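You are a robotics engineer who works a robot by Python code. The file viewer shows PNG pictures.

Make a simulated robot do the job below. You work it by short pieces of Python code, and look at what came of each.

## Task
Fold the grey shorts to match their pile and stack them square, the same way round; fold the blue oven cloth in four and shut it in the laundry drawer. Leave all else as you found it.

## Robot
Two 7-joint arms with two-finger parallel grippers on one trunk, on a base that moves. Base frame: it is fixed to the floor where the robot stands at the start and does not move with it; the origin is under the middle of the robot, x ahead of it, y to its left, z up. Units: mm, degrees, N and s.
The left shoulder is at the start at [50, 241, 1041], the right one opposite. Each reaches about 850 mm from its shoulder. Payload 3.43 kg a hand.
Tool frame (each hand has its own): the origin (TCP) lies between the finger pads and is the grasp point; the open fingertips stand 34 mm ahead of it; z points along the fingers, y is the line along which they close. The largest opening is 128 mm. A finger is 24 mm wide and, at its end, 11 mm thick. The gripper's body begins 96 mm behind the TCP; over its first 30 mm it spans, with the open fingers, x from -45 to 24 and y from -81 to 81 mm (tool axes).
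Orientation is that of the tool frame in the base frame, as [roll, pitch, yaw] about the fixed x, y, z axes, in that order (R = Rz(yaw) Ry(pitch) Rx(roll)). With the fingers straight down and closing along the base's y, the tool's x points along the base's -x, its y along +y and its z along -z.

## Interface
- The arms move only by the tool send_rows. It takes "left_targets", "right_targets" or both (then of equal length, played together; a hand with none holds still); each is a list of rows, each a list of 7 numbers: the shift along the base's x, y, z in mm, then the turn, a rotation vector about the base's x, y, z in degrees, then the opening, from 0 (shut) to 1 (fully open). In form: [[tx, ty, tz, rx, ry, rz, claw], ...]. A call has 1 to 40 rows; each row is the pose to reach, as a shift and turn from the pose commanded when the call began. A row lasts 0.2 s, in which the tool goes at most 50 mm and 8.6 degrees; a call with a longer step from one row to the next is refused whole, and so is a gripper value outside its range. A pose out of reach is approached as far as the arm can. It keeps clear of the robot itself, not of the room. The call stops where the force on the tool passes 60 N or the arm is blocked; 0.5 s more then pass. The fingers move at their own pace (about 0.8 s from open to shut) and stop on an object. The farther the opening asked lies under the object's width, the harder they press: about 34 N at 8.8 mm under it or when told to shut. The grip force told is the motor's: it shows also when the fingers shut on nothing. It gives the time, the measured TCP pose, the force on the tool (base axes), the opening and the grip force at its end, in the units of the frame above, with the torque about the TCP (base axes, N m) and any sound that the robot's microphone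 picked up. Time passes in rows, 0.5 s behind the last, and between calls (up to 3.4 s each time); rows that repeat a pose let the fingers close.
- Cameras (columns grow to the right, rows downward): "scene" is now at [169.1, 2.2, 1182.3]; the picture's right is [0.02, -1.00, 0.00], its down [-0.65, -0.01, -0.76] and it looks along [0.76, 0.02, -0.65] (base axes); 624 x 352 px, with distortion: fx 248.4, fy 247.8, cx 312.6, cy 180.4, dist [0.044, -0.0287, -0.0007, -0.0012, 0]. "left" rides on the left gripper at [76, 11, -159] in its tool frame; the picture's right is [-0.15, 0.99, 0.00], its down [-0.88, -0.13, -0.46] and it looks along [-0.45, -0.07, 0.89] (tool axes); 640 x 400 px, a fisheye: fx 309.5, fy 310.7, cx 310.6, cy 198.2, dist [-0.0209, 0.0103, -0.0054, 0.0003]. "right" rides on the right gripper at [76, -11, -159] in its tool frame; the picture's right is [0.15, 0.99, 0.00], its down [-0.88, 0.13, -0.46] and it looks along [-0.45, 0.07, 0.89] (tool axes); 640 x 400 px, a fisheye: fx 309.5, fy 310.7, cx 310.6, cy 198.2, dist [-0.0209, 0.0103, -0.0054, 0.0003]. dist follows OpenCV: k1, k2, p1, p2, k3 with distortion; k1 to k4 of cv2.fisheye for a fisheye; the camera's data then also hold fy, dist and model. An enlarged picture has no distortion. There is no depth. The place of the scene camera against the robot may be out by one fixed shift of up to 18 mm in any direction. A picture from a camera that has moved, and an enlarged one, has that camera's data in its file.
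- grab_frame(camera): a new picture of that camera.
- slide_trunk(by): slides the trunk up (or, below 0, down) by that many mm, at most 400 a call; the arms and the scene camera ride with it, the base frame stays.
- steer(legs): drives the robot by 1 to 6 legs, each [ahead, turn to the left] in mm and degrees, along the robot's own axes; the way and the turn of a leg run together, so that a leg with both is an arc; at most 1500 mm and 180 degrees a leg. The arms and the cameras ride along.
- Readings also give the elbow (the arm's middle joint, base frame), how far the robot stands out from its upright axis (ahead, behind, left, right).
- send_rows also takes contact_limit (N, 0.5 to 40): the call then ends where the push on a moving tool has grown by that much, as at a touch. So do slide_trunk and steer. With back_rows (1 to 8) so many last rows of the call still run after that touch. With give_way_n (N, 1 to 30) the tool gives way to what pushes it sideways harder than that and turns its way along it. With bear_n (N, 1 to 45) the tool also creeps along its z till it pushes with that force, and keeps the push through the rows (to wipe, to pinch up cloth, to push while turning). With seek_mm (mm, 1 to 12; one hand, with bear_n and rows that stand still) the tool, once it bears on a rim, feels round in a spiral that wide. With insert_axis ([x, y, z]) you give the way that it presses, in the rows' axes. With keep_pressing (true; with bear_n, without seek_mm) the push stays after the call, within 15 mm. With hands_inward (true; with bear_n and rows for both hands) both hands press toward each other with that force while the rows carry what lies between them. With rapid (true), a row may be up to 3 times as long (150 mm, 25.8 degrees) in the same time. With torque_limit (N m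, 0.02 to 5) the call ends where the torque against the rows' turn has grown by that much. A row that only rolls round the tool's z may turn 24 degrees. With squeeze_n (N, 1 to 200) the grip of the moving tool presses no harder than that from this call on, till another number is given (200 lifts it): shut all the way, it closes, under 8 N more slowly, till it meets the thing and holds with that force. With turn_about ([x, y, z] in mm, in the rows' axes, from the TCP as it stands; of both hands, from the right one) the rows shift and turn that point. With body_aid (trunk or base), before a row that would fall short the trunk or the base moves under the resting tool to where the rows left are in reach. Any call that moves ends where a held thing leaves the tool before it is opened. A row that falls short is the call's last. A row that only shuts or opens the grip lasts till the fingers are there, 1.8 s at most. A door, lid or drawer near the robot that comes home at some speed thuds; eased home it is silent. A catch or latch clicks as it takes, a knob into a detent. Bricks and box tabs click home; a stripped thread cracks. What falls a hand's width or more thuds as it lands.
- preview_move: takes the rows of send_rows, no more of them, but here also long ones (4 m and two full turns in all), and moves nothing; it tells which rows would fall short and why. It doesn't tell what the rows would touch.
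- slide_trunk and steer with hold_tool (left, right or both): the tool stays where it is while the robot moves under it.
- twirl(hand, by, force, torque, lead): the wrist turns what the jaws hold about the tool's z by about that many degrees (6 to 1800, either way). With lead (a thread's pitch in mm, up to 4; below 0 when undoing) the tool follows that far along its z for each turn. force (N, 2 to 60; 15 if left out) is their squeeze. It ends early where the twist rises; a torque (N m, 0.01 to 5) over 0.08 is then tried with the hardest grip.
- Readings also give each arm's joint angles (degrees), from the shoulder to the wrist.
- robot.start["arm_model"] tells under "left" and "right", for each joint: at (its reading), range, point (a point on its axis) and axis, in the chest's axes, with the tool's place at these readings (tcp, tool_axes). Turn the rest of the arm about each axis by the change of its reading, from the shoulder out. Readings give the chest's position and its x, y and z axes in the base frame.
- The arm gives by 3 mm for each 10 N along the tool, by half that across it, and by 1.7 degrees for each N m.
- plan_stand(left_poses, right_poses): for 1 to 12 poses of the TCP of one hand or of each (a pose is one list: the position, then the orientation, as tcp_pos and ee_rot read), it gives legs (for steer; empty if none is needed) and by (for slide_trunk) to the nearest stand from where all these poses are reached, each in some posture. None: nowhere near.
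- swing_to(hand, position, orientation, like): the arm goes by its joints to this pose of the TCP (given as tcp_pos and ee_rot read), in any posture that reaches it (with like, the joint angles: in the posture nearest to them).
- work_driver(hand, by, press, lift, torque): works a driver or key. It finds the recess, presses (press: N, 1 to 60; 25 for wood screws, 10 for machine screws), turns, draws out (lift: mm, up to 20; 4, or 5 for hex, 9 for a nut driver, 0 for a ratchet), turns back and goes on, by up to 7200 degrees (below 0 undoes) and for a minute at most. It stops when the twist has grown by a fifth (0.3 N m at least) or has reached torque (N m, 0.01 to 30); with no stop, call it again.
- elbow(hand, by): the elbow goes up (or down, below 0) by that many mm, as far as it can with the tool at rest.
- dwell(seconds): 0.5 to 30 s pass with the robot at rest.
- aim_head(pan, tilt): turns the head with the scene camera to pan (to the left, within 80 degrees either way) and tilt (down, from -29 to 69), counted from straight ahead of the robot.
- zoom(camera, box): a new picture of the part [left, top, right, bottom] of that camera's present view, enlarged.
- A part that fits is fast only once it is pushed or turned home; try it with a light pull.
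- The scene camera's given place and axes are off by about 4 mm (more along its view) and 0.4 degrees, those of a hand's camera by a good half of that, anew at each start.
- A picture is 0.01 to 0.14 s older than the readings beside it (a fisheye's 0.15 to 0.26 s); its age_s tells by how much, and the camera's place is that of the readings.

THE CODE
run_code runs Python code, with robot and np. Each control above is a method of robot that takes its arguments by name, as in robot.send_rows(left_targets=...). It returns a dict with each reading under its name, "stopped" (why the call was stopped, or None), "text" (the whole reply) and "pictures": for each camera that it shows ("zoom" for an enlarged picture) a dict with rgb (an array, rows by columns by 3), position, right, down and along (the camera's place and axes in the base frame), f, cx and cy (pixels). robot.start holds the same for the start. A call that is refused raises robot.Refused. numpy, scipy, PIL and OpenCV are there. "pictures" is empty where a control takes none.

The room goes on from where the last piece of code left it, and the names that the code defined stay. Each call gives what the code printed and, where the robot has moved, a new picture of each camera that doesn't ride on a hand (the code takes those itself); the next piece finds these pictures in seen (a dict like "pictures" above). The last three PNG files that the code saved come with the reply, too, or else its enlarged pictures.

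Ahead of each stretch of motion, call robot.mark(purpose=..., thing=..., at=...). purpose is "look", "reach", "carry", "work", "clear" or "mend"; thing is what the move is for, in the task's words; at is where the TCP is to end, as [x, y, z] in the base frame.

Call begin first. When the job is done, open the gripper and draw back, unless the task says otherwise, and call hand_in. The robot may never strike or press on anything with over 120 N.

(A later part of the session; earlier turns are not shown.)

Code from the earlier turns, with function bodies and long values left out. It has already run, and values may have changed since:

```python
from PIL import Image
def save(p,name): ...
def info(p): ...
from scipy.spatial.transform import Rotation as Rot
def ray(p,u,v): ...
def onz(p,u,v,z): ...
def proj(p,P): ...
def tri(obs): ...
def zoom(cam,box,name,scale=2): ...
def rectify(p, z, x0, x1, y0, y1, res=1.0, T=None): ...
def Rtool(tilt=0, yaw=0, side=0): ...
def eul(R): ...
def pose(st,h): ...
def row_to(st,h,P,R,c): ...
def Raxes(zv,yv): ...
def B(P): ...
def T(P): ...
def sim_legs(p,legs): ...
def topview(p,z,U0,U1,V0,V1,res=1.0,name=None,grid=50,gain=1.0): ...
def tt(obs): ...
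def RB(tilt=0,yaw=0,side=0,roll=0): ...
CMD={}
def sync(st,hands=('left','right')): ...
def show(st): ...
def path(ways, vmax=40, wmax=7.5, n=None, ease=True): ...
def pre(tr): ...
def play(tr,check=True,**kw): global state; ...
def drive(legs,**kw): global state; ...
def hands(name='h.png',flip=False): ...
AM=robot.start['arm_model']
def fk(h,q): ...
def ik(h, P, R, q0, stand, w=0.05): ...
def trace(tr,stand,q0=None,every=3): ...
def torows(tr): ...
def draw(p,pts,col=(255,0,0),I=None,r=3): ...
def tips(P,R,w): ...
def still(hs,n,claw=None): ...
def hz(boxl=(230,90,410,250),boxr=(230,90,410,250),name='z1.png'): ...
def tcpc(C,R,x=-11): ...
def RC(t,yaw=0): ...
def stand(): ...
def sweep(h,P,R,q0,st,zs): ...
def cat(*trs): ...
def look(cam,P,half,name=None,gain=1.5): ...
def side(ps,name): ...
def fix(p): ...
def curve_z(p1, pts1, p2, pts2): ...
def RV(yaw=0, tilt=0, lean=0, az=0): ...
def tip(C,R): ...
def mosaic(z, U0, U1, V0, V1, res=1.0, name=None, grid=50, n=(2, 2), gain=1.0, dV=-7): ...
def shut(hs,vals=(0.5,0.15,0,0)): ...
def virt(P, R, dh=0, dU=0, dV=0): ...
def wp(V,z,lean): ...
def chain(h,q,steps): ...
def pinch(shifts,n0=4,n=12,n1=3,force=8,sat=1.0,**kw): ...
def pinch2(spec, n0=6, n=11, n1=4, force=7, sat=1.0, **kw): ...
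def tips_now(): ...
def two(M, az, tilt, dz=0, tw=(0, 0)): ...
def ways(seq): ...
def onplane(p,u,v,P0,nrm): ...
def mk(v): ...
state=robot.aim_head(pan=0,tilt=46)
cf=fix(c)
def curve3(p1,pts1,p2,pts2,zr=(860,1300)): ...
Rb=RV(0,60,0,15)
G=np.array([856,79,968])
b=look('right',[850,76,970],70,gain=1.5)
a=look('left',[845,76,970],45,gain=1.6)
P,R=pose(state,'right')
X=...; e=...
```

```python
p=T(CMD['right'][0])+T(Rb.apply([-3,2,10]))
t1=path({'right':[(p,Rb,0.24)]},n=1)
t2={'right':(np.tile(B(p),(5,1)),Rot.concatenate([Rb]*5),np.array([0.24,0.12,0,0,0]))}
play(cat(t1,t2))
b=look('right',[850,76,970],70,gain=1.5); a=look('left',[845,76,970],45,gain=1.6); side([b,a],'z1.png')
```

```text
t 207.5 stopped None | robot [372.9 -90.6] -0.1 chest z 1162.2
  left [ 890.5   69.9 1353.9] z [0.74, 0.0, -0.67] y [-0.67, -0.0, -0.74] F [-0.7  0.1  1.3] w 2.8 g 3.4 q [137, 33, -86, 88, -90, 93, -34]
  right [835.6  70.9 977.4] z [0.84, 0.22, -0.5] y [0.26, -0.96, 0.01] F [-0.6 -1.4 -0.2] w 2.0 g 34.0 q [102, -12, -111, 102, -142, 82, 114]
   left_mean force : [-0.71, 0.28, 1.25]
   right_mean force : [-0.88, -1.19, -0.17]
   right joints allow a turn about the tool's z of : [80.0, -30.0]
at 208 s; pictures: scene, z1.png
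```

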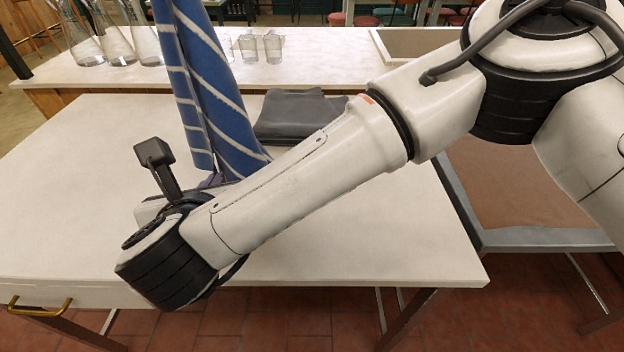

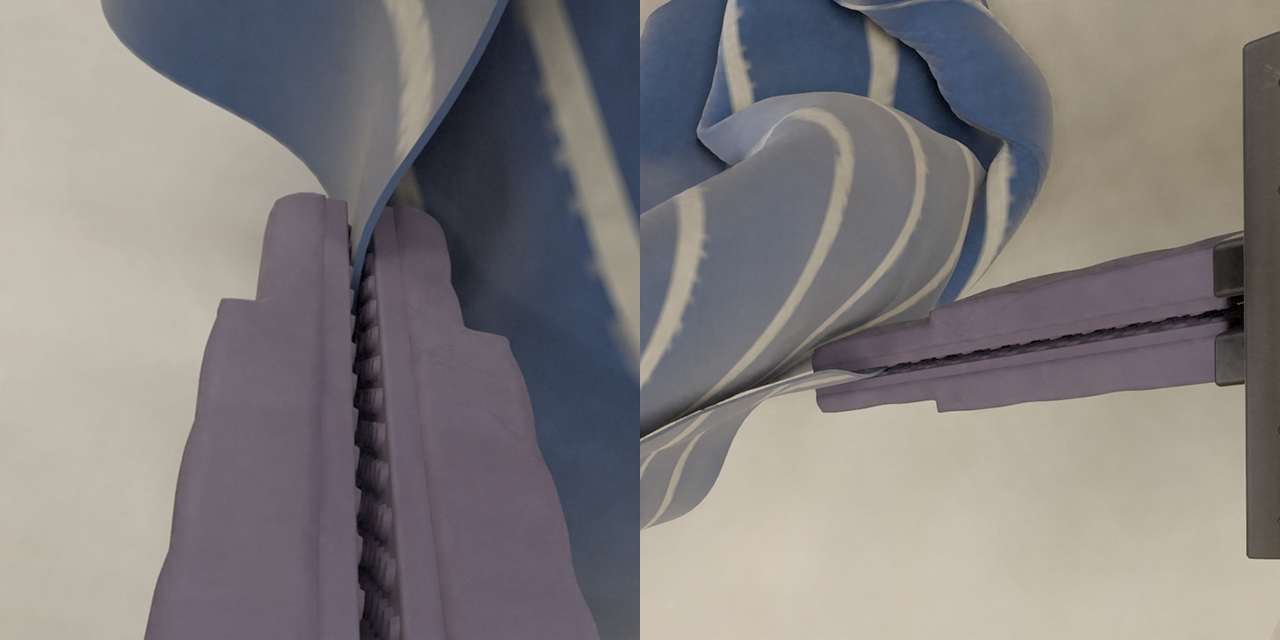

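```python
def W(P,R,c=0): return (tip(P,R),R,c)
robot.mark(purpose='work',thing='blue oven cloth, spread it by two corners',at=B(tip([770,-268,1340],RV(90,45))).tolist())
tr=path({'left':[W([890,80,1335],RV(-90,48)),W([830,88,1338],RV(-90,46)),W([770,88,1340],RV(-90,45))],
         'right':[W([805,-40,1030],RV(25,56,0,8)),W([790,-190,1170],RV(62,50,0,0)),W([770,-268,1340],RV(90,45))]},vmax=32)
P1=tr['left'][0]+tr['left'][1].apply([0,0,34]); P2=tr['right'][0]+tr['right'][1].apply([0,0,34]); print(np.linalg.norm(P1-P2,axis=1).round())
play(tr)
L5,R5=hands()
```

```text
[374. 366. 358. 350. 342. 335. 330. 326. 324. 324. 325. 327. 329. 332.
 336. 341. 347. 353. 356.]
t 212.3 stopped None | robot [372.9 -90.6] -0.1 chest z 1161.8
  left [ 746.7   88.2 1360.1] z [0.71, -0.0, -0.71] y [-0.71, -0.0, -0.71] F [-0.8  0.4  1.7] w 2.8 g 2.9 q [147, 41, -78, 105, -75, 106, -23]
  right [ 746.7 -268.  1364.3] z [0.71, 0.0, -0.7] y [0.7, -0.0, 0.71] F [ 0.3 -1.1 -0.7] w 2.0 g 33.9 q [149, 41, -80, 104, -74, 105, -24]
   left joints allow a turn about the tool's z of : [150.0, -200.0]
   right joints allow a turn about the tool's z of : [200.0, -150.0]
at 212 s; pictures: scene, h.png
```

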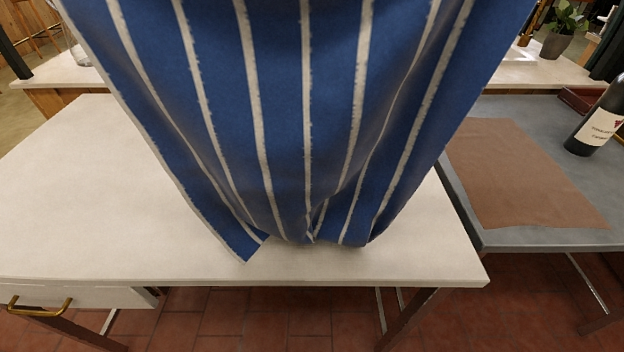

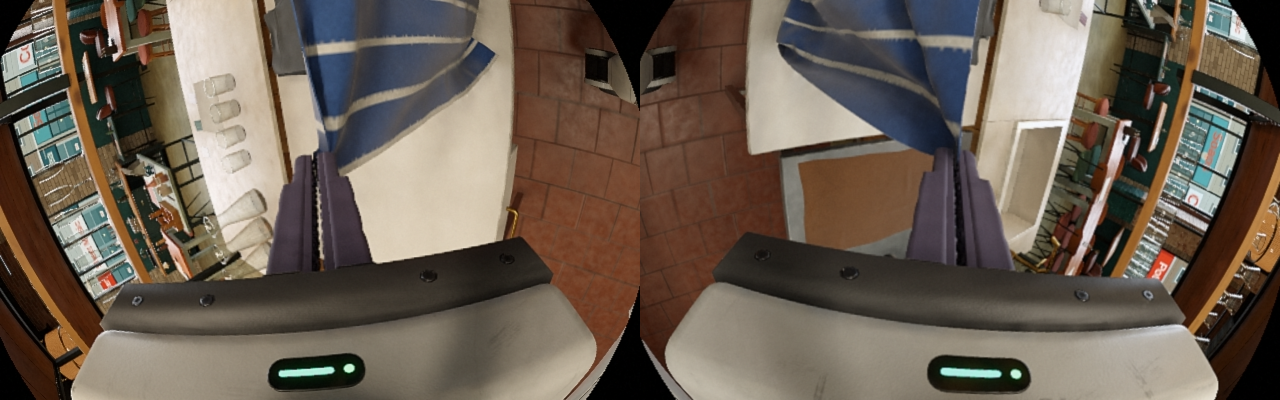

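```python
print(state['stands out'])
robot.mark(purpose='carry',thing='blue oven cloth to the clear part of the table',at=B([630,620,1360]).tolist())
s=stand(); legs=[[-150,0],[0,88],[530,0],[0,-88]]; print(sim_legs(s[:3],legs))
drive(legs)
L5,R5=hands()
```

```text
[410.0, 280.0, 500.0, 500.0]
[242.3 439.3  -0.1]
t 223.9 stopped None | robot [250.  452.9] -0.2 chest z 1161.8
  left [ 625.   633.2 1360.1] z [0.7, -0.0, -0.71] y [-0.71, 0.0, -0.7] F [0.2 0.4 0.5] w 1.8 g 33.8 q [147, 41, -78, 104, -75, 106, -23]
  right [ 624.4  277.8 1363.9] z [0.71, -0.0, -0.71] y [0.71, 0.0, 0.71] F [ 0.2 -0.8 -0.6] w 2.0 g 34.3 q [149, 41, -80, 104, -74, 105, -24]
at 224 s; pictures: scene, h.png
```

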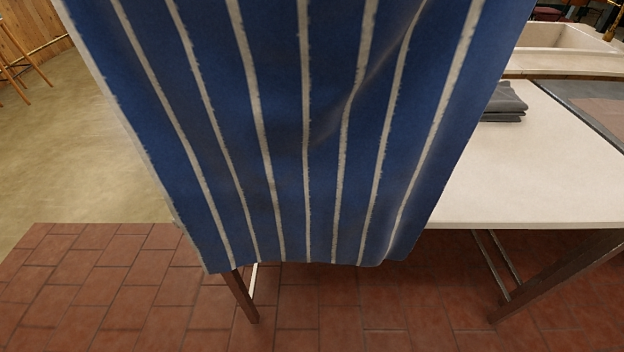

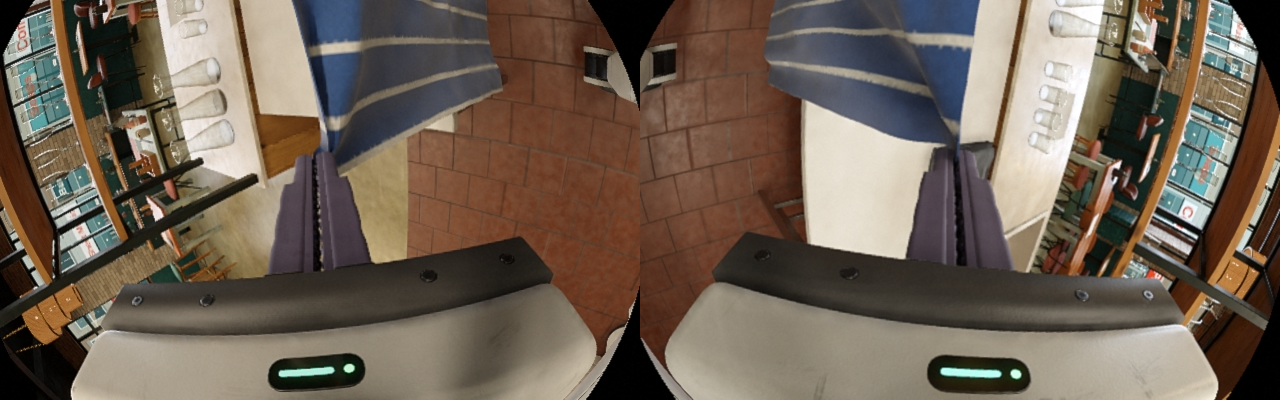

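```python
c=robot.zoom(camera='scene',box=[170,180,450,300])['pictures']['zoom']; Image.fromarray(c['rgb']).resize((1248,700),Image.LANCZOS).save('z2.png')
a=robot.zoom(camera='left',box=[440,20,540,120])['pictures']['zoom']; b=robot.zoom(camera='right',box=[90,20,190,120])['pictures']['zoom']
Image.fromarray(np.hstack([a['rgb'],b['rgb']])).save('z1.png')
S5=fix(seen['scene'])
print(tt([(S5,207,274),(L5,503,89)]),tt([(S5,405,260),(R5,128,78)]),tips_now())
```

```text
(array([621.4, 649.4, 822.5]), array([2.6, 2.6])) (array([636.4, 279.3, 852.6]), array([6., 6.])) {'left': array([ 648.9,  633.2, 1336. ]), 'right': array([ 648.5,  277.7, 1339.9])}
at 225 s; pictures: z2.png, z1.png
```

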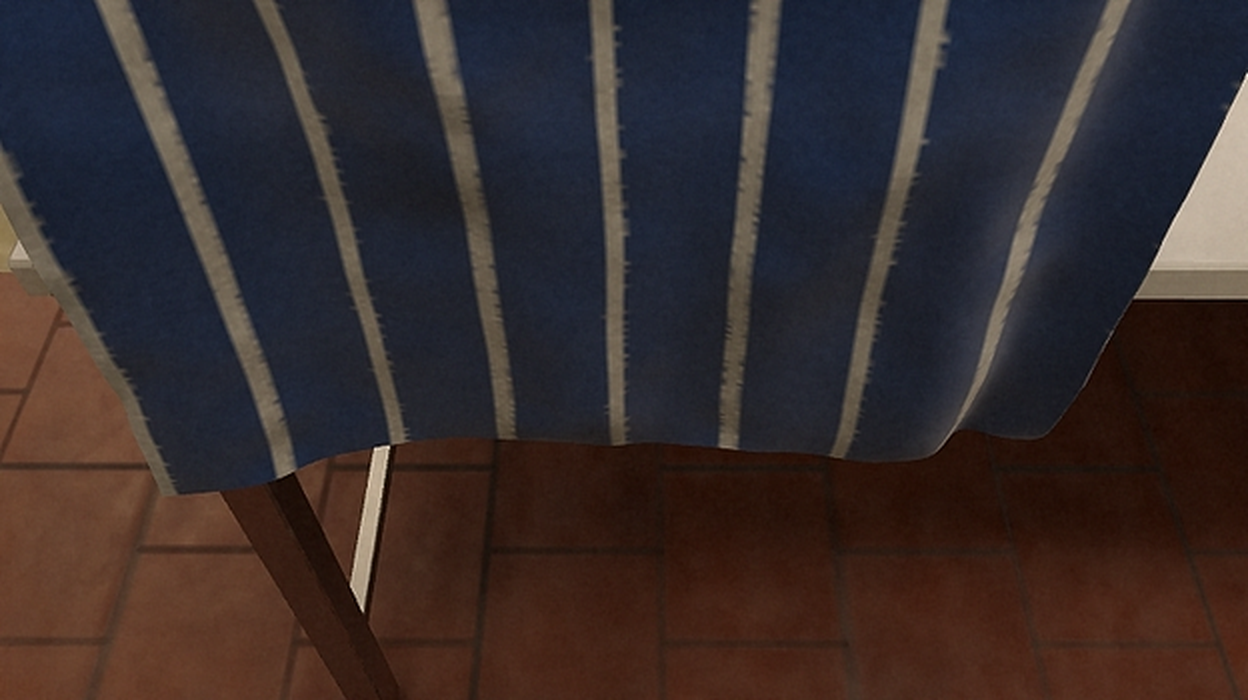

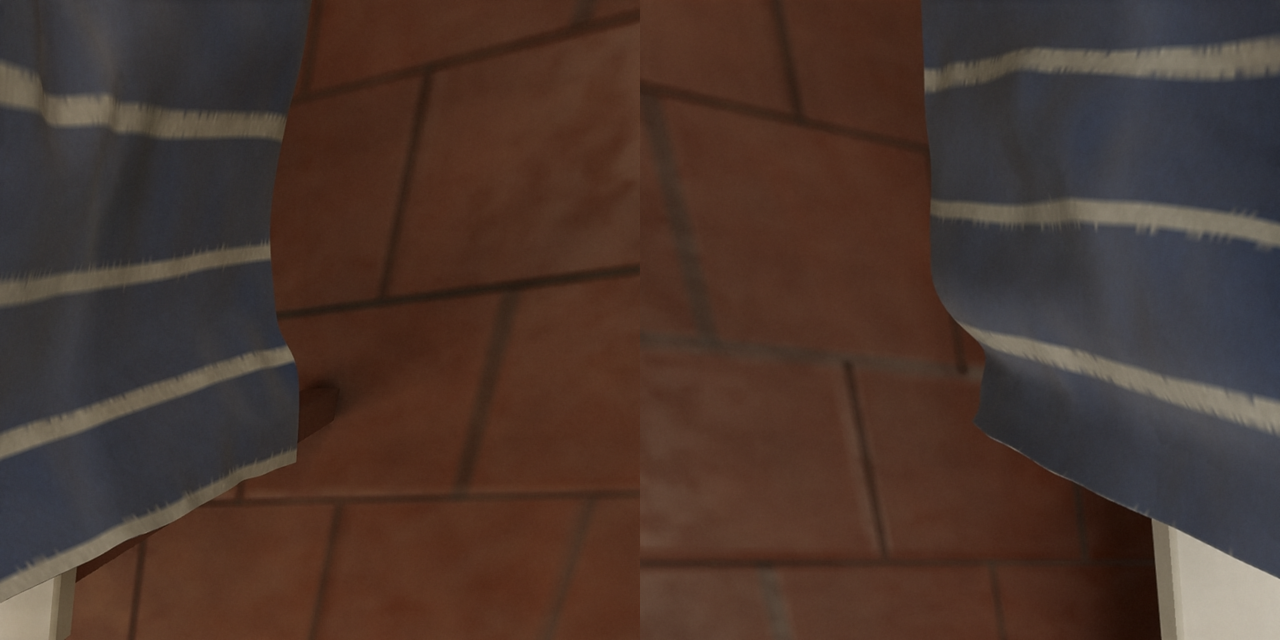

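```python
HS=178.5
def both(U,Vc,z,t,hs=None,az=0):
    hs=hs or HS; e=np.array([-np.sin(np.radians(az)),np.cos(np.radians(az)),0]); M=np.array([U,Vc,z],float)
    return {'left':W(M+e*hs,RV(-90,t,0,az)),'right':W(M-e*hs,RV(90,t,0,az))}
robot.mark(purpose='work',thing='blue oven cloth, lay it down and fold it in half',at=B([755,498,890]).tolist())
tr=path(ways([both(675,360,1315,45),both(750,322,1290,46),both(870,320,1258,50),both(965,320,1203,54),both(1030,320,1168,57)]),vmax=24)
play(tr)
L5,R5=hands()
mosaic(852,680,1120,60,580,0.5,'top.png',n=(2,2),gain=1.3)
```

```text
t 230.4 stopped None | robot [250.  452.9] -0.1 chest z 1162.3
  left [1001.2  498.  1186.4] z [0.84, -0.0, -0.54] y [-0.54, 0.0, -0.84] F [-1.4 -0.2  1.6] w 1.8 g 34.2 q [112, 5, -102, 53, -112, 59, -31]
  right [1001.2  142.1 1186.5] z [0.84, -0.0, -0.55] y [0.55, 0.0, 0.84] F [-0.6 -0.4  0.2] w 2.0 g 33.9 q [109, 40, -94, 66, -108, 53, -57]
   left joints allow a turn about the tool's z of : [140.0, -220.0]
   right joints allow a turn about the tool's z of : [240.0, -110.0]
at 231 s; pictures: scene, h.png, top.png
```

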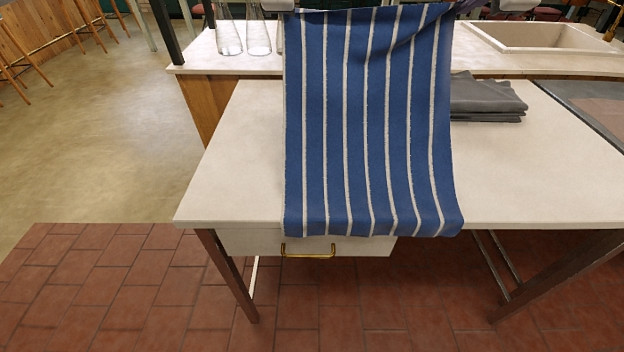

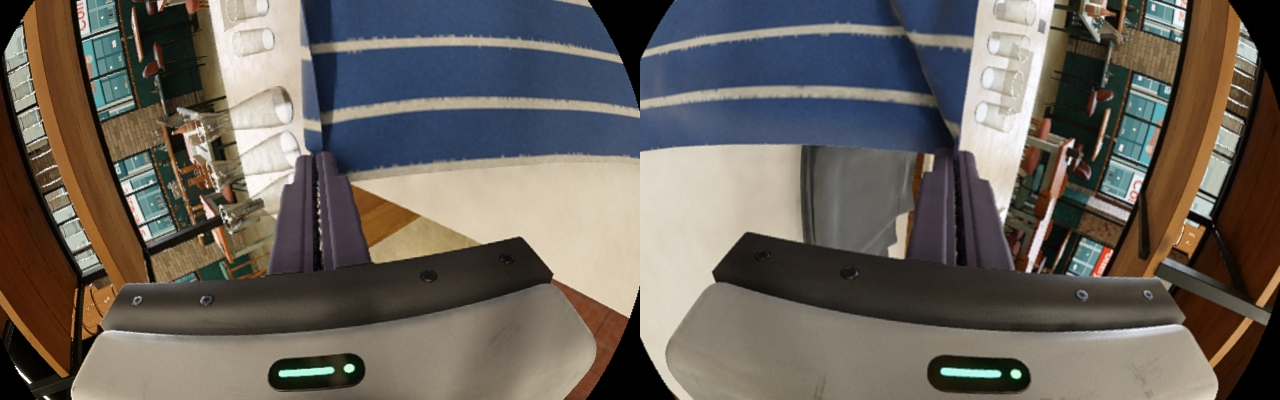

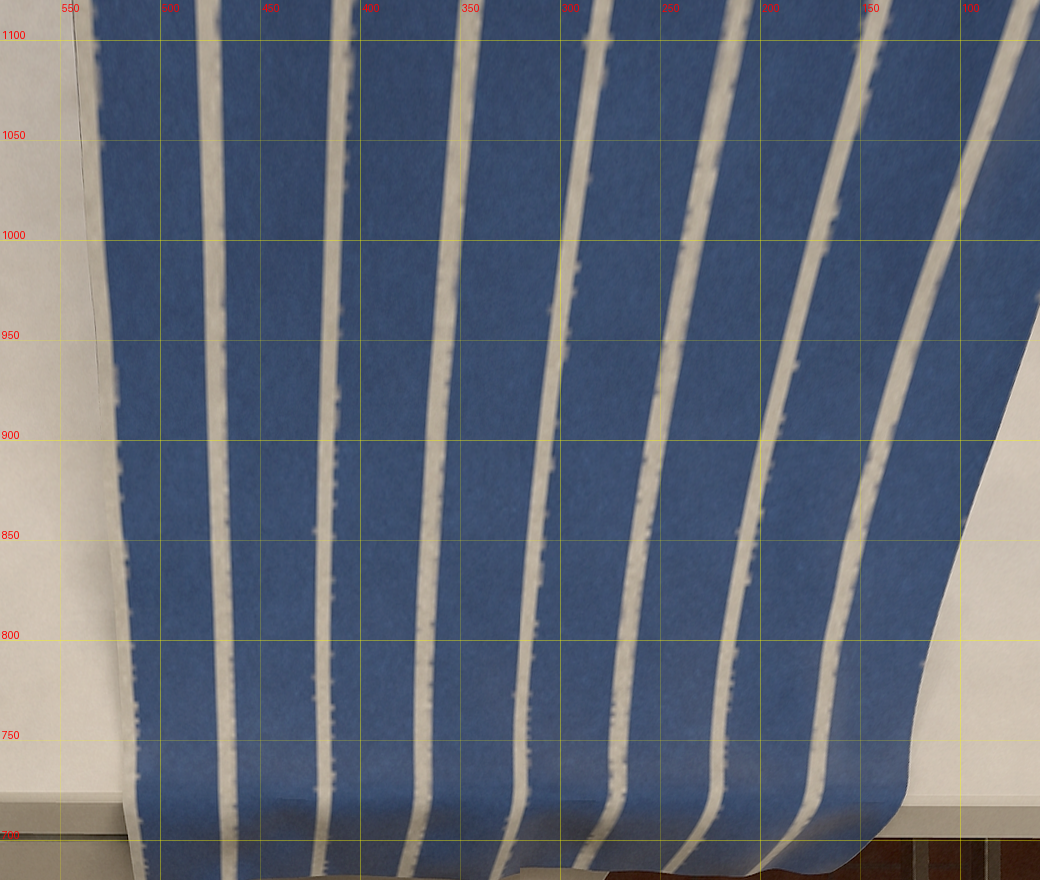

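```python
tr=path(ways([both(1082,320,1160,64)]),n=5)
play(tr)
mosaic(852,680,1120,60,580,0.5,'top.png',n=(2,2),gain=1.3)
```

```text
t 234.0 stopped None | robot [250.  452.9] -0.1 chest z 1162.3
  left [1050.9  498.7 1175.3] z [0.9, 0.0, -0.44] y [-0.44, -0.0, -0.9] F [-0.6 -1.4  2. ] w 1.8 g 33.9 q [107, 0, -104, 40, -117, 49, -31]
  right [1050.4  140.8 1174.9] z [0.9, 0.0, -0.44] y [0.44, 0.0, 0.9] F [-0.7 -0.  -0.8] w 2.0 g 34.2 q [103, 35, -93, 56, -112, 41, -57]
   left joints allow a turn about the tool's z of : [140.0, -220.0]
   right joints allow a turn about the tool's z of : [260.0, -120.0]
at 234 s; pictures: scene, top.png
```

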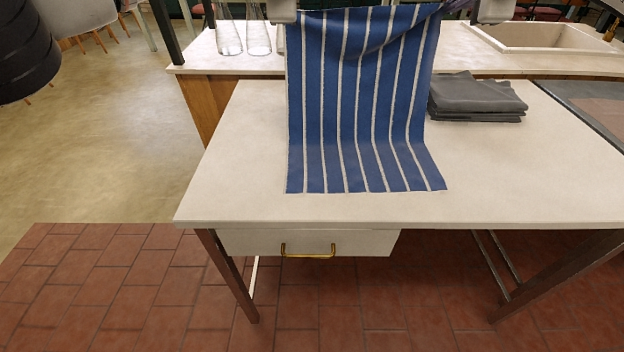

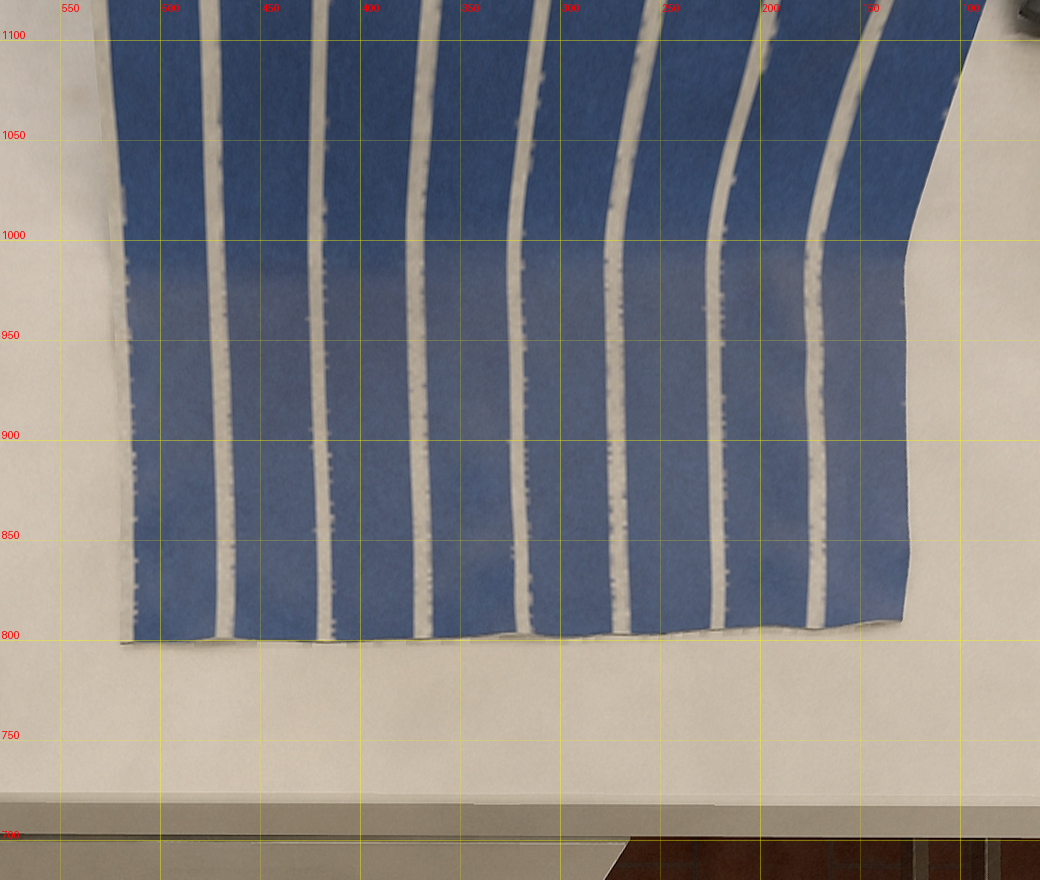

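```python
tr=path(ways([both(1080,322,1100,60,180),both(1003,324,1028,52,181,1),both(918,324,948,46,181,1),both(860,324,892,40,181,1.2),both(842,324,872,36,181,1.2)]),vmax=22)
play(tr)
L5,R5=hands()
mosaic(853,740,1130,60,580,0.5,'top.png',n=(2,2),gain=1.3)
a=look('left',[830,505,855],110); b=look('right',[835,143,855],110); side([a,b],'z1.png')
```

```text
t 239.5 stopped None | robot [250.  452.9] -0.1 chest z 1162.4
  left [818.1 504.4 899.7] z [0.59, 0.01, -0.81] y [-0.81, -0.02, -0.59] F [-0.4  1.4  0.7] w 1.8 g 34.2 q [97, 17, -112, 97, -123, 66, 4]
  right [824.6 142.4 899.4] z [0.59, 0.01, -0.81] y [0.81, 0.02, 0.59] F [ 0.   0.8 -1.4] w 2.0 g 34.2 q [91, 61, -104, 105, -123, 52, -34]
   left joints allow a turn about the tool's z of : [190.0, -200.0]
   right joints allow a turn about the tool's z of : [220.0, -150.0]
at 239 s; pictures: scene, h.png, top.png, z1.png
```

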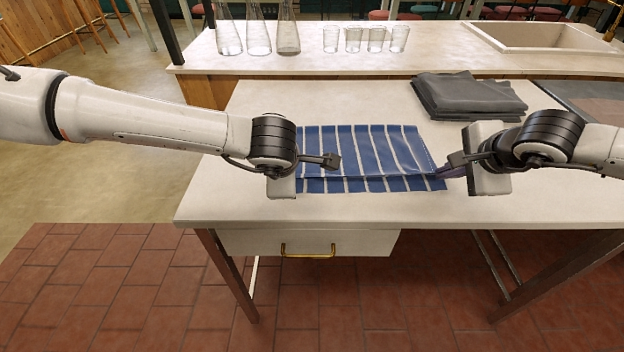

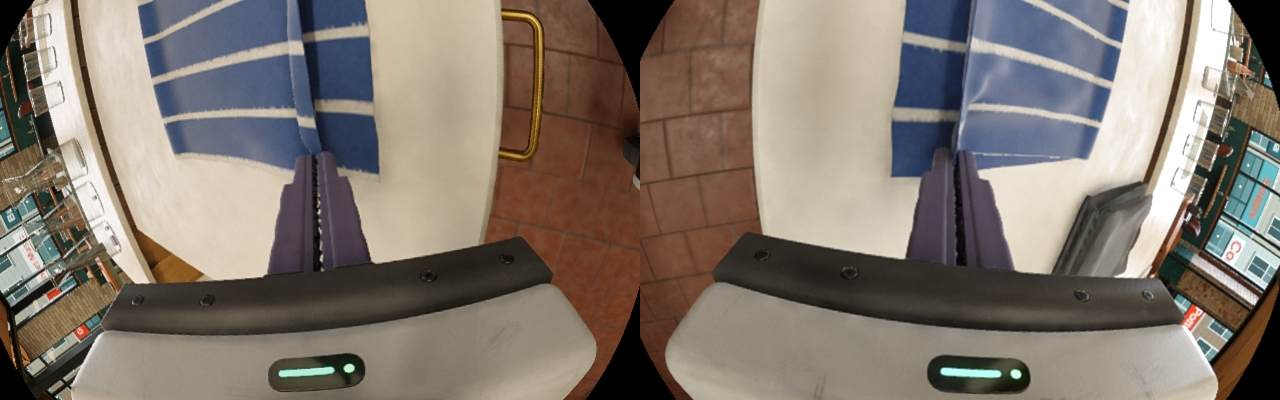

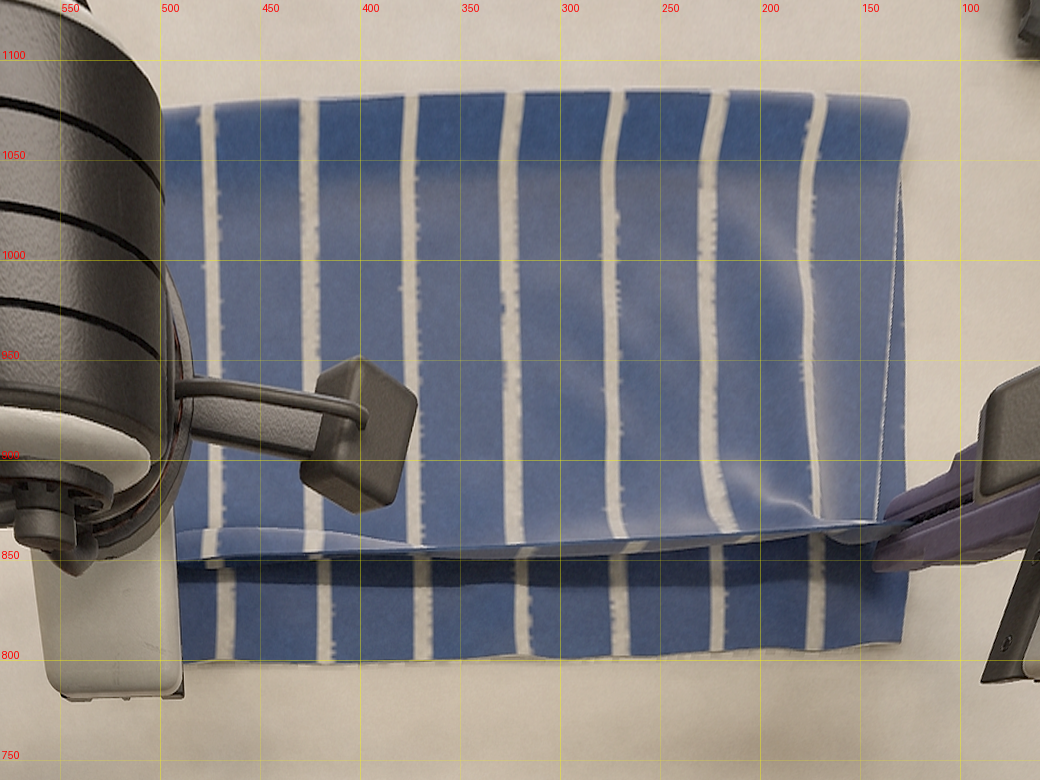

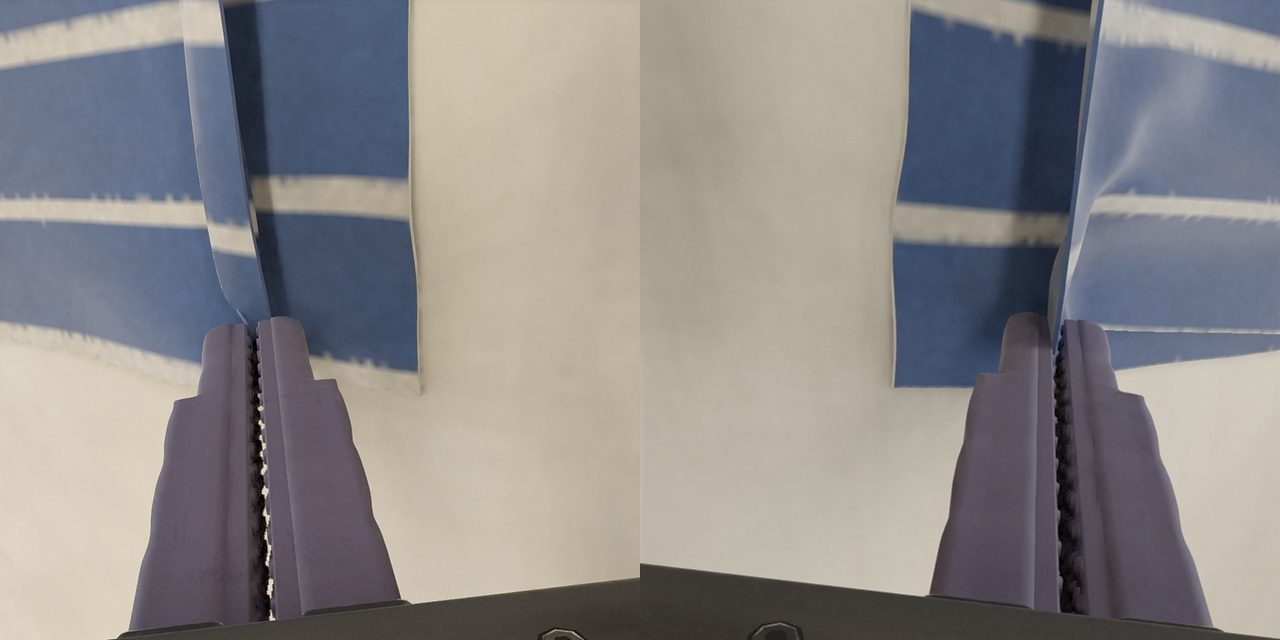

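```python
print(stand()); print(tips_now())
L,R=hands()
```

```text
(np.float64(250.02291424886292), np.float64(452.8531244791249), -0.09999999999999964, 1162.4)
{'left': array([838.1, 504.8, 872.2]), 'right': array([844.6, 142.9, 871.9])}
at 239 s; pictures: h.png
```

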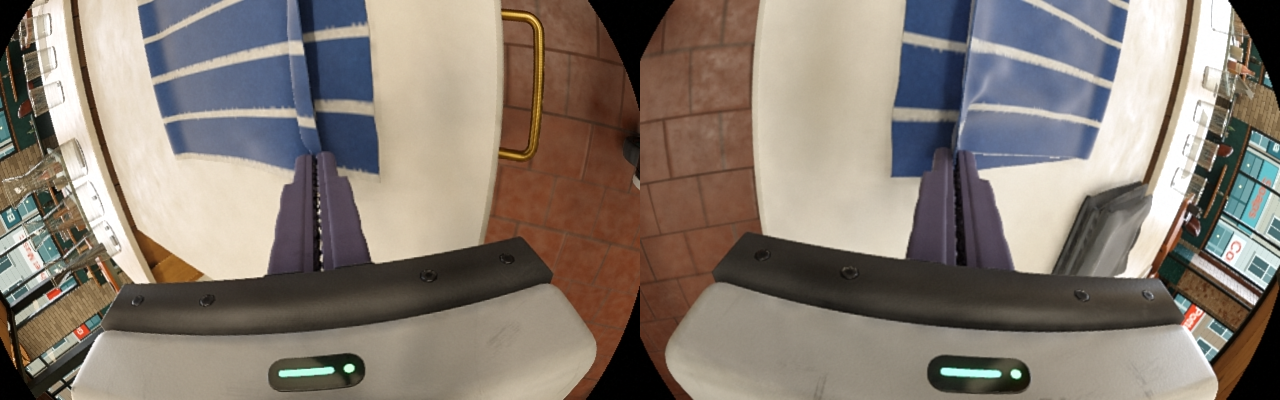

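```python
a=look('left',[835,490,860],90); b=look('right',[840,160,860],90); side([a,b],'a.png')
mosaic(855,740,1140,60,600,0.6,'m.png',gain=1.3)
p=look('scene',[880,330,860],130,'s.png')
```

```text
at 239 s; pictures: a.png, m.png, s.png
```

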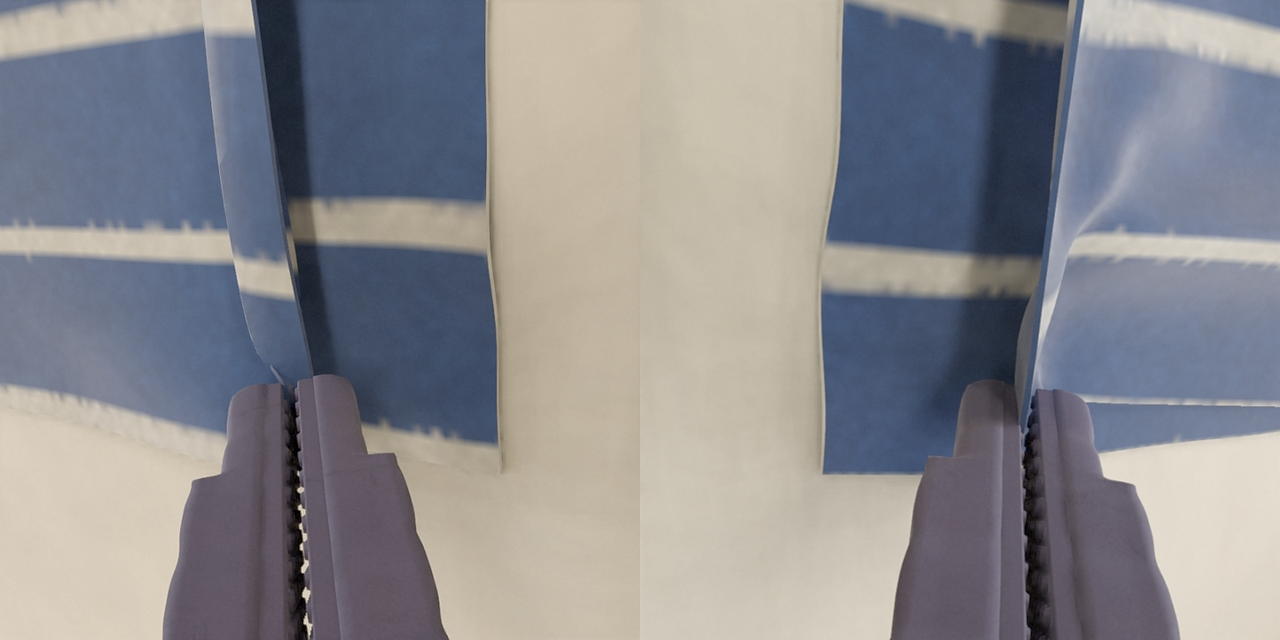

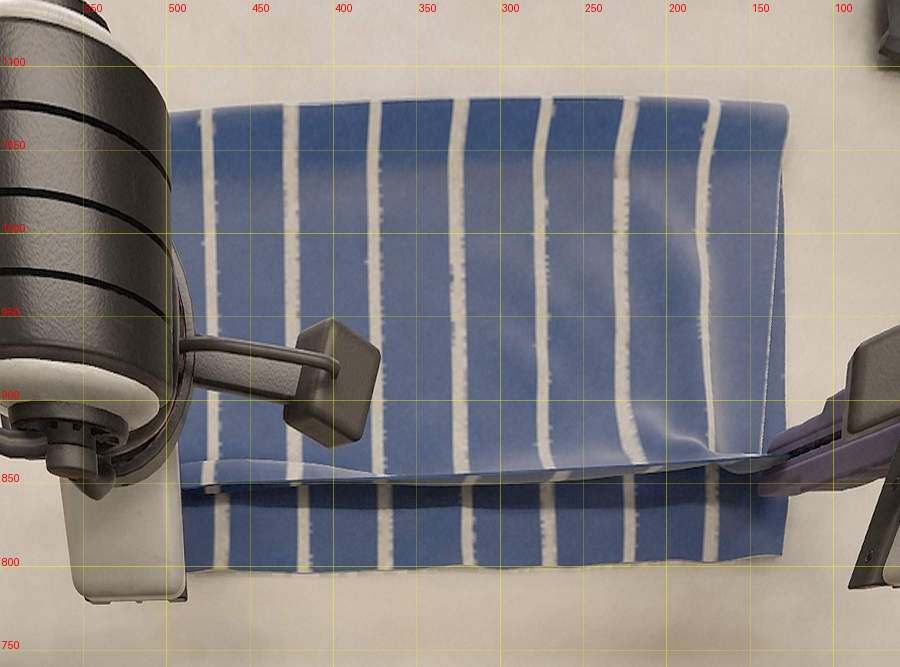

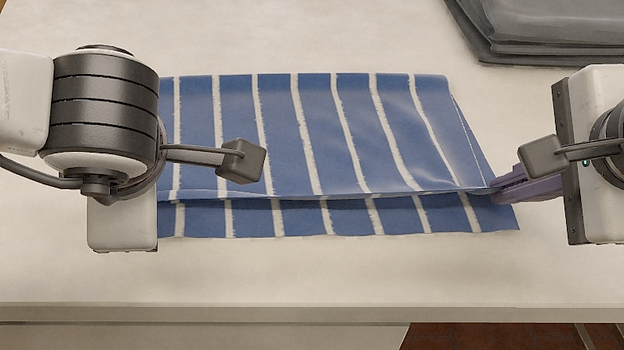

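```python
robot.mark(purpose='work',thing='blue oven cloth',at=B([815,324,890]).tolist())
tr=path(ways([both(829,324,866,45,181.5,1.2)]),vmax=12,wmax=4)
pre(tr)
play(tr)
print(tips_now())
a=look('left',[825,490,860],90); b=look('right',[830,160,860],90); side([a,b],'a.png')
mosaic(855,740,1140,60,600,0.6,'m.png',gain=1.3)
```

```text
5 rows: every row is in reach
t 240.8 stopped None | robot [250.  452.9] -0.1 chest z 1162.4
  left [801.3 504.9 890.5] z [0.71, 0.01, -0.71] y [-0.71, -0.01, -0.71] F [-1.4 -0.9  0.4] w 1.8 g 34.4 q [96, 17, -116, 105, -139, 71, 17]
  right [807.8 142.1 890.4] z [0.71, 0.01, -0.71] y [0.71, 0.02, 0.71] F [ 0.8 -0.3 -1.7] w 2.0 g 34.0 q [85, 67, -104, 114, -143, 48, -20]
   left joints allow a turn about the tool's z of : [210.0, -190.0]
   right joints allow a turn about the tool's z of : [260.0, -170.0]
{'left': array([825.3, 505.4, 866.5]), 'right': array([831.8, 142.5, 866.4])}
at 241 s; pictures: scene, a.png, m.png
```

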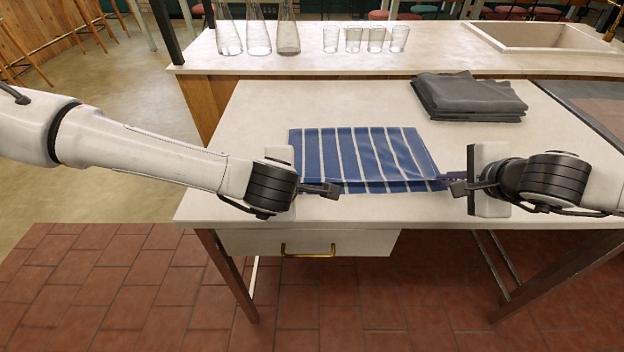

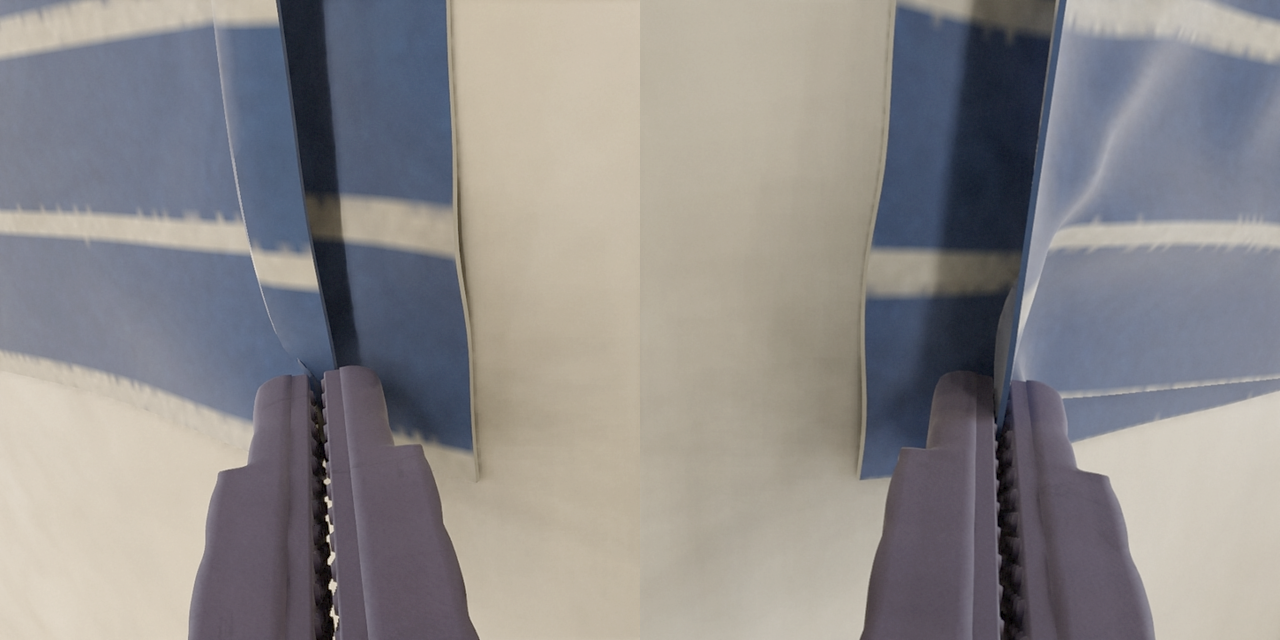

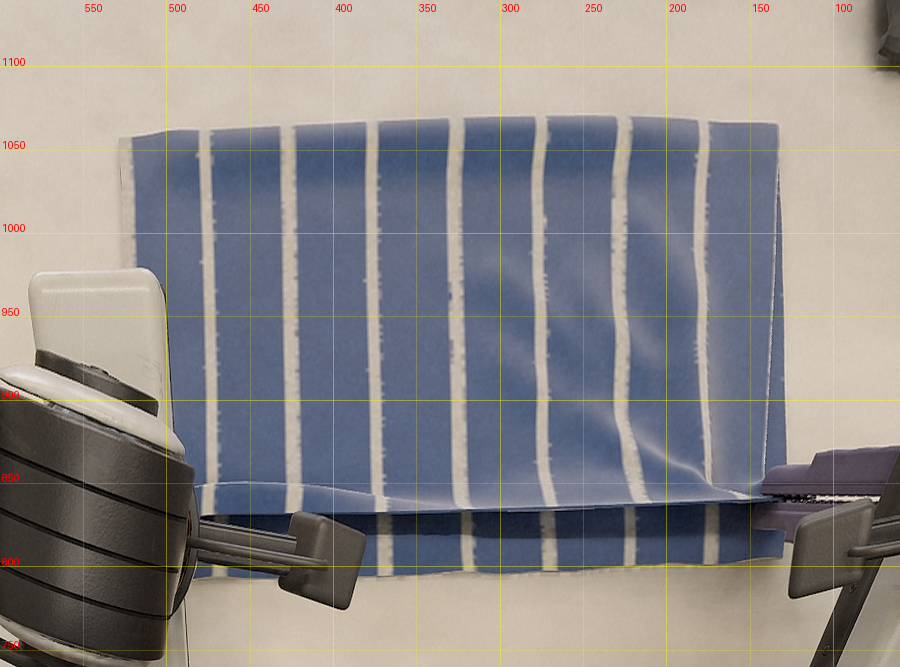

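```python
qL=np.array(state['left_joint angles']); qR=np.array(state['right_joint angles'])
print(AM['left']['range'], AM['right']['range'])
for st in [(280,450,-20,1162),(260,450,-20,1162),(260,450,-25,1162),(280,450,-15,1162),(250,480,-25,1162)]:
    for t in (0,10,15,20):
        RL=RV(-180,t); RR=RV(0,t)
        a=ik('left',tip([1030,500,855],RL),RL,qL+[0,0,0,0,0,0,0],st); b=ik('right',tip([825,500,855],RR),RR,qR,st)
        print(st,t,a[0].round(),round(a[1],1),round(a[2],1),'|',b[0].round(),round(b[1],1),round(b[2],1))
```

```text
[[-66.0, 170.0], [-23.0, 147.0], [-147.0, 147.0], [2.0, 144.0], [-164.0, 164.0], [-115.0, 115.0], [-172.0, 172.0]] [[-66.0, 170.0], [-23.0, 147.0], [-147.0, 147.0], [2.0, 144.0], [-164.0, 164.0], [-115.0, 115.0], [-172.0, 172.0]]
(280, 450, -20, 1162) 0 [  86.   10.  -81.    8.  -99.   83. -161.] 14.9 3.8 | [ 85. -22. -90.  46. -96.  78.  48.] 38.4 9.7
(280, 450, -20, 1162) 10 [  86.   21.  -89.   33.  -97.   78. -147.] 0.3 0.1 | [  83.  -22.  -90.   51. -105.   76.   54.] 22.8 5.7
(280, 450, -20, 1162) 15 [  87.   27.  -95.   47.  -98.   72. -138.] 0.2 0.1 | [  82.  -22.  -90.   54. -110.   76.   57.] 15.7 3.9
(280, 450, -20, 1162) 20 [  90.   31. -101.   58. -100.   67. -129.] 0.2 0.1 | [  81.  -22.  -90.   57. -116.   76.   61.] 9.3 2.3
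(260, 450, -20, 1162) 0 [  86.   10.  -81.    8. -100.   81. -162.] 24.4 6.2 | [ 85. -22. -90.  44. -96.  76.  46.] 45.8 11.5
(260, 450, -20, 1162) 10 [  85.   11.  -83.   12. -100.   77. -159.] 2.6 0.6 | [  83.  -22.  -90.   48. -104.   74.   51.] 29.7 7.3
(260, 450, -20, 1162) 15 [  86.   22.  -91.   35.  -98.   73. -145.] 0.3 0.1 | [  83.  -22.  -90.   51. -110.   74.   55.] 22.3 5.5
(260, 450, -20, 1162) 20 [  88.   27.  -98.   48. -100.   67. -135.] 0.2 0.1 | [  81.  -22.  -90.   54. -116.   73.   58.] 15.4 3.8
(260, 450, -25, 1162) 0 [  86.   16.  -81.    8.  -99.   83. -162.] 14.5 3.7 | [ 84. -22. -90.  49. -97.  73.  46.] 61.4 15.1
(260, 450, -25, 1162) 10 [  86.   27.  -89.   34.  -96.   78. -148.] 0.3 0.1 | [  82.  -22.  -90.   53. -106.   71.   51.] 45.5 11.0
(260, 450, -25, 1162) 15 [  88.   34.  -95.   48.  -97.   72. -138.] 0.2 0.1 | [  81.  -22.  -90.   56. -111.   70.   54.] 38.0 9.1
(260, 450, -25, 1162) 20 [  90.   37. -102.   58.  -99.   66. -130.] 0.2 0.1 | [  80.  -22.  -90.   58. -117.   70.   58.] 31.1 7.4
(280, 450, -15, 1162) 0 [  86.    4.  -81.    8. -100.   81. -161.] 25.1 6.4 | [ 85. -22. -90.  40. -95.  82.  47.] 23.6 6.0
(280, 450, -15, 1162) 10 [  85.    4.  -83.   11. -101.   77. -158.] 3.3 0.8 | [  84.  -22.  -90.   45. -104.   80.   53.] 7.8 2.0
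(280, 450, -15, 1162) 15 [  86.   15.  -91.   34.  -99.   73. -144.] 0.3 0.1 | [  82.  -22.  -88.   49. -111.   80.   57.] 0.7 0.2
(280, 450, -15, 1162) 20 [  88.   21.  -97.   47. -100.   68. -135.] 0.2 0.1 | [  77.  -19.  -83.   57. -124.   83.   61.] 0.1 0.0
(250, 480, -25, 1162) 0 [  86.   13.  -81.    8.  -99.   81. -160.] 23.0 5.8 | [ 84. -22. -90.  45. -96.  74.  42.] 55.2 13.6
(250, 480, -25, 1162) 10 [  85.   15.  -84.   14. -100.   77. -156.] 1.6 0.4 | [  83.  -22.  -90.   49. -105.   72.   47.] 38.1 9.3
(250, 480, -25, 1162) 15 [  86.   26.  -92.   37.  -98.   73. -142.] 0.3 0.1 | [  82.  -22.  -90.   52. -109.   71.   50.] 30.1 7.3
(250, 480, -25, 1162) 20 [  88.   31.  -99.   49. -100.   67. -133.] 0.2 0.1 | [  81.  -22.  -90.   54. -115.   70.   54.] 22.5 5.4
at 241 s; pictures: none, as the robot has not moved
```

```python
import itertools
def feas(st,t,Uf,Un,V=500):
    RL=RV(-180,t); RR=RV(0,t)
    a=ik('left',tip([Uf,V,855],RL),RL,[86,20,-90,35,-98,73,-140],st); b=ik('right',tip([Un,V,855],RR),RR,[83,-15,-88,50,-110,80,55],st)
    return a,b
for (Uf,Un) in [(1025,825),(970,770)]:
  for U0 in (250,280):
    for V0,hd in [(470,-5),(470,-10),(520,-10),(520,-15),(570,-15),(570,-20),(620,-25),(620,-30),(680,-35)]:
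        for t in (0,5,10,15,20,25,30):
            a,b=feas((U0,V0,hd,1162),t,Uf,Un)
            if a[1]<0.6 and b[1]<0.6 and a[0][3]>20: print(Uf,U0,V0,hd,'tilt',t,a[0].round(),b[0].round()); break
```

```text
1025 250 470 -10 tilt 25 [  85.    2.  -93.   22. -103.   63. -145.] [  82.   -9.  -92.   65. -120.   76.   68.]
1025 250 520 -10 tilt 30 [  84.   -4.  -96.   21. -107.   59. -138.] [  81.    2.  -92.   80. -127.   76.   73.]
1025 250 520 -15 tilt 25 [  85.    4.  -94.   26. -105.   64. -138.] [  82.   -7.  -91.   67. -119.   75.   63.]
1025 250 570 -20 tilt 25 [  85.    5.  -95.   26. -105.   65. -134.] [  82.   -6.  -91.   67. -118.   72.   57.]
1025 250 620 -25 tilt 25 [  85.    4.  -95.   21. -105.   66. -132.] [  82.   -6.  -90.   65. -116.   70.   50.]
1025 250 620 -30 tilt 20 [  86.   12.  -93.   26. -103.   70. -133.] [  82.  -18.  -88.   48. -110.   72.   38.]
1025 250 680 -35 tilt 25 [  86.   15.  -96.   32. -107.   68. -123.] [  81.  -13.  -89.   53. -113.   66.   35.]
1025 280 470 -5 tilt 25 [  85.   -1.  -94.   30. -105.   64. -140.] [  82.    1.  -91.   81. -122.   81.   78.]
1025 280 470 -10 tilt 20 [  86.    6.  -93.   31. -102.   69. -142.] [  82.   -8.  -90.   69. -116.   80.   68.]
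1025 280 520 -10 tilt 25 [  85.    1.  -95.   32. -106.   65. -134.] [  82.    3.  -91.   83. -122.   79.   73.]
1025 280 520 -15 tilt 20 [  86.    8.  -93.   34. -103.   70. -136.] [  82.   -6.  -90.   70. -115.   79.   64.]
1025 280 570 -15 tilt 25 [  85.    1.  -95.   31. -107.   66. -130.] [  82.    5.  -91.   83. -121.   77.   67.]
1025 280 570 -20 tilt 20 [  86.    8.  -94.   34. -104.   70. -131.] [  82.   -5.  -90.   71. -114.   77.   58.]
1025 280 620 -25 tilt 20 [  86.    8.  -94.   30. -104.   71. -129.] [  82.   -4.  -89.   69. -113.   75.   50.]
1025 280 620 -30 tilt 15 [  86.   15.  -92.   33. -101.   75. -131.] [  82.  -16.  -88.   52. -108.   77.   39.]
1025 280 680 -35 tilt 20 [  86.   17.  -94.   38. -105.   73. -121.] [  82.  -11.  -88.   57. -110.   72.   36.]
970 250 470 -5 tilt 20 [  86.    1.  -93.   33. -103.   69. -140.] [  82.    1.  -90.   82. -117.   84.   77.]
970 250 470 -10 tilt 15 [  86.    7.  -92.   34. -100.   74. -141.] [  82.   -8.  -89.   70. -112.   84.   68.]
970 250 520 -10 tilt 20 [  86.    2.  -94.   35. -104.   70. -134.] [  82.    3.  -90.   84. -117.   82.   72.]
970 250 520 -15 tilt 15 [  86.    9.  -92.   36. -100.   74. -136.] [  82.   -6.  -89.   72. -111.   82.   63.]
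970 250 570 -15 tilt 20 [  86.    2.  -94.   34. -104.   71. -130.] [  82.    5.  -90.   84. -116.   80.   66.]
970 250 570 -20 tilt 15 [  86.    9.  -93.   36. -101.   75. -132.] [  82.   -4.  -89.   72. -110.   81.   57.]
970 250 620 -25 tilt 15 [  86.    9.  -93.   33. -101.   75. -129.] [  82.   -4.  -88.   70. -109.   80.   50.]
970 250 620 -30 tilt 10 [  86.   16.  -91.   35.  -98.   79. -131.] [  82.  -16.  -87.   53. -105.   82.   39.]
970 250 680 -35 tilt 10 [  86.   11.  -91.   23.  -98.   79. -132.] [  83.  -16.  -86.   48. -104.   81.   29.]
970 280 470 -5 tilt 15 [  86.    4.  -92.   39. -100.   74. -138.] [  82.    1.  -89.   84. -113.   87.   78.]
970 280 470 -10 tilt 10 [  86.    9.  -91.   39.  -97.   78. -139.] [  82.   -7.  -88.   72. -108.   87.   69.]
970 280 520 -10 tilt 10 [  86.   -4.  -90.   22.  -97.   78. -144.] [  82.    2.  -88.   80. -107.   87.   68.]
970 280 520 -15 tilt 5 [  86.    3.  -89.   22.  -95.   83. -145.] [  82.   -8.  -86.   66. -103.   88.   59.]
970 280 570 -15 tilt 10 [  86.   -3.  -90.   20.  -98.   79. -140.] [  82.    4.  -88.   80. -107.   86.   62.]
970 280 570 -20 tilt 5 [  86.    3.  -89.   22.  -95.   83. -141.] [  82.   -6.  -86.   66. -103.   88.   53.]
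970 280 620 -25 tilt 10 [  86.   11.  -92.   38.  -98.   80. -127.] [  82.   -3.  -88.   73. -106.   84.   51.]
970 280 620 -30 tilt 5 [  86.   18.  -90.   39.  -95.   83. -129.] [  82.  -14.  -86.   56. -103.   87.   40.]
970 280 680 -35 tilt 5 [  86.   14.  -90.   29.  -95.   83. -129.] [  83.  -14.  -86.   51. -102.   86.   31.]
at 241 s; pictures: none, as the robot has not moved
```

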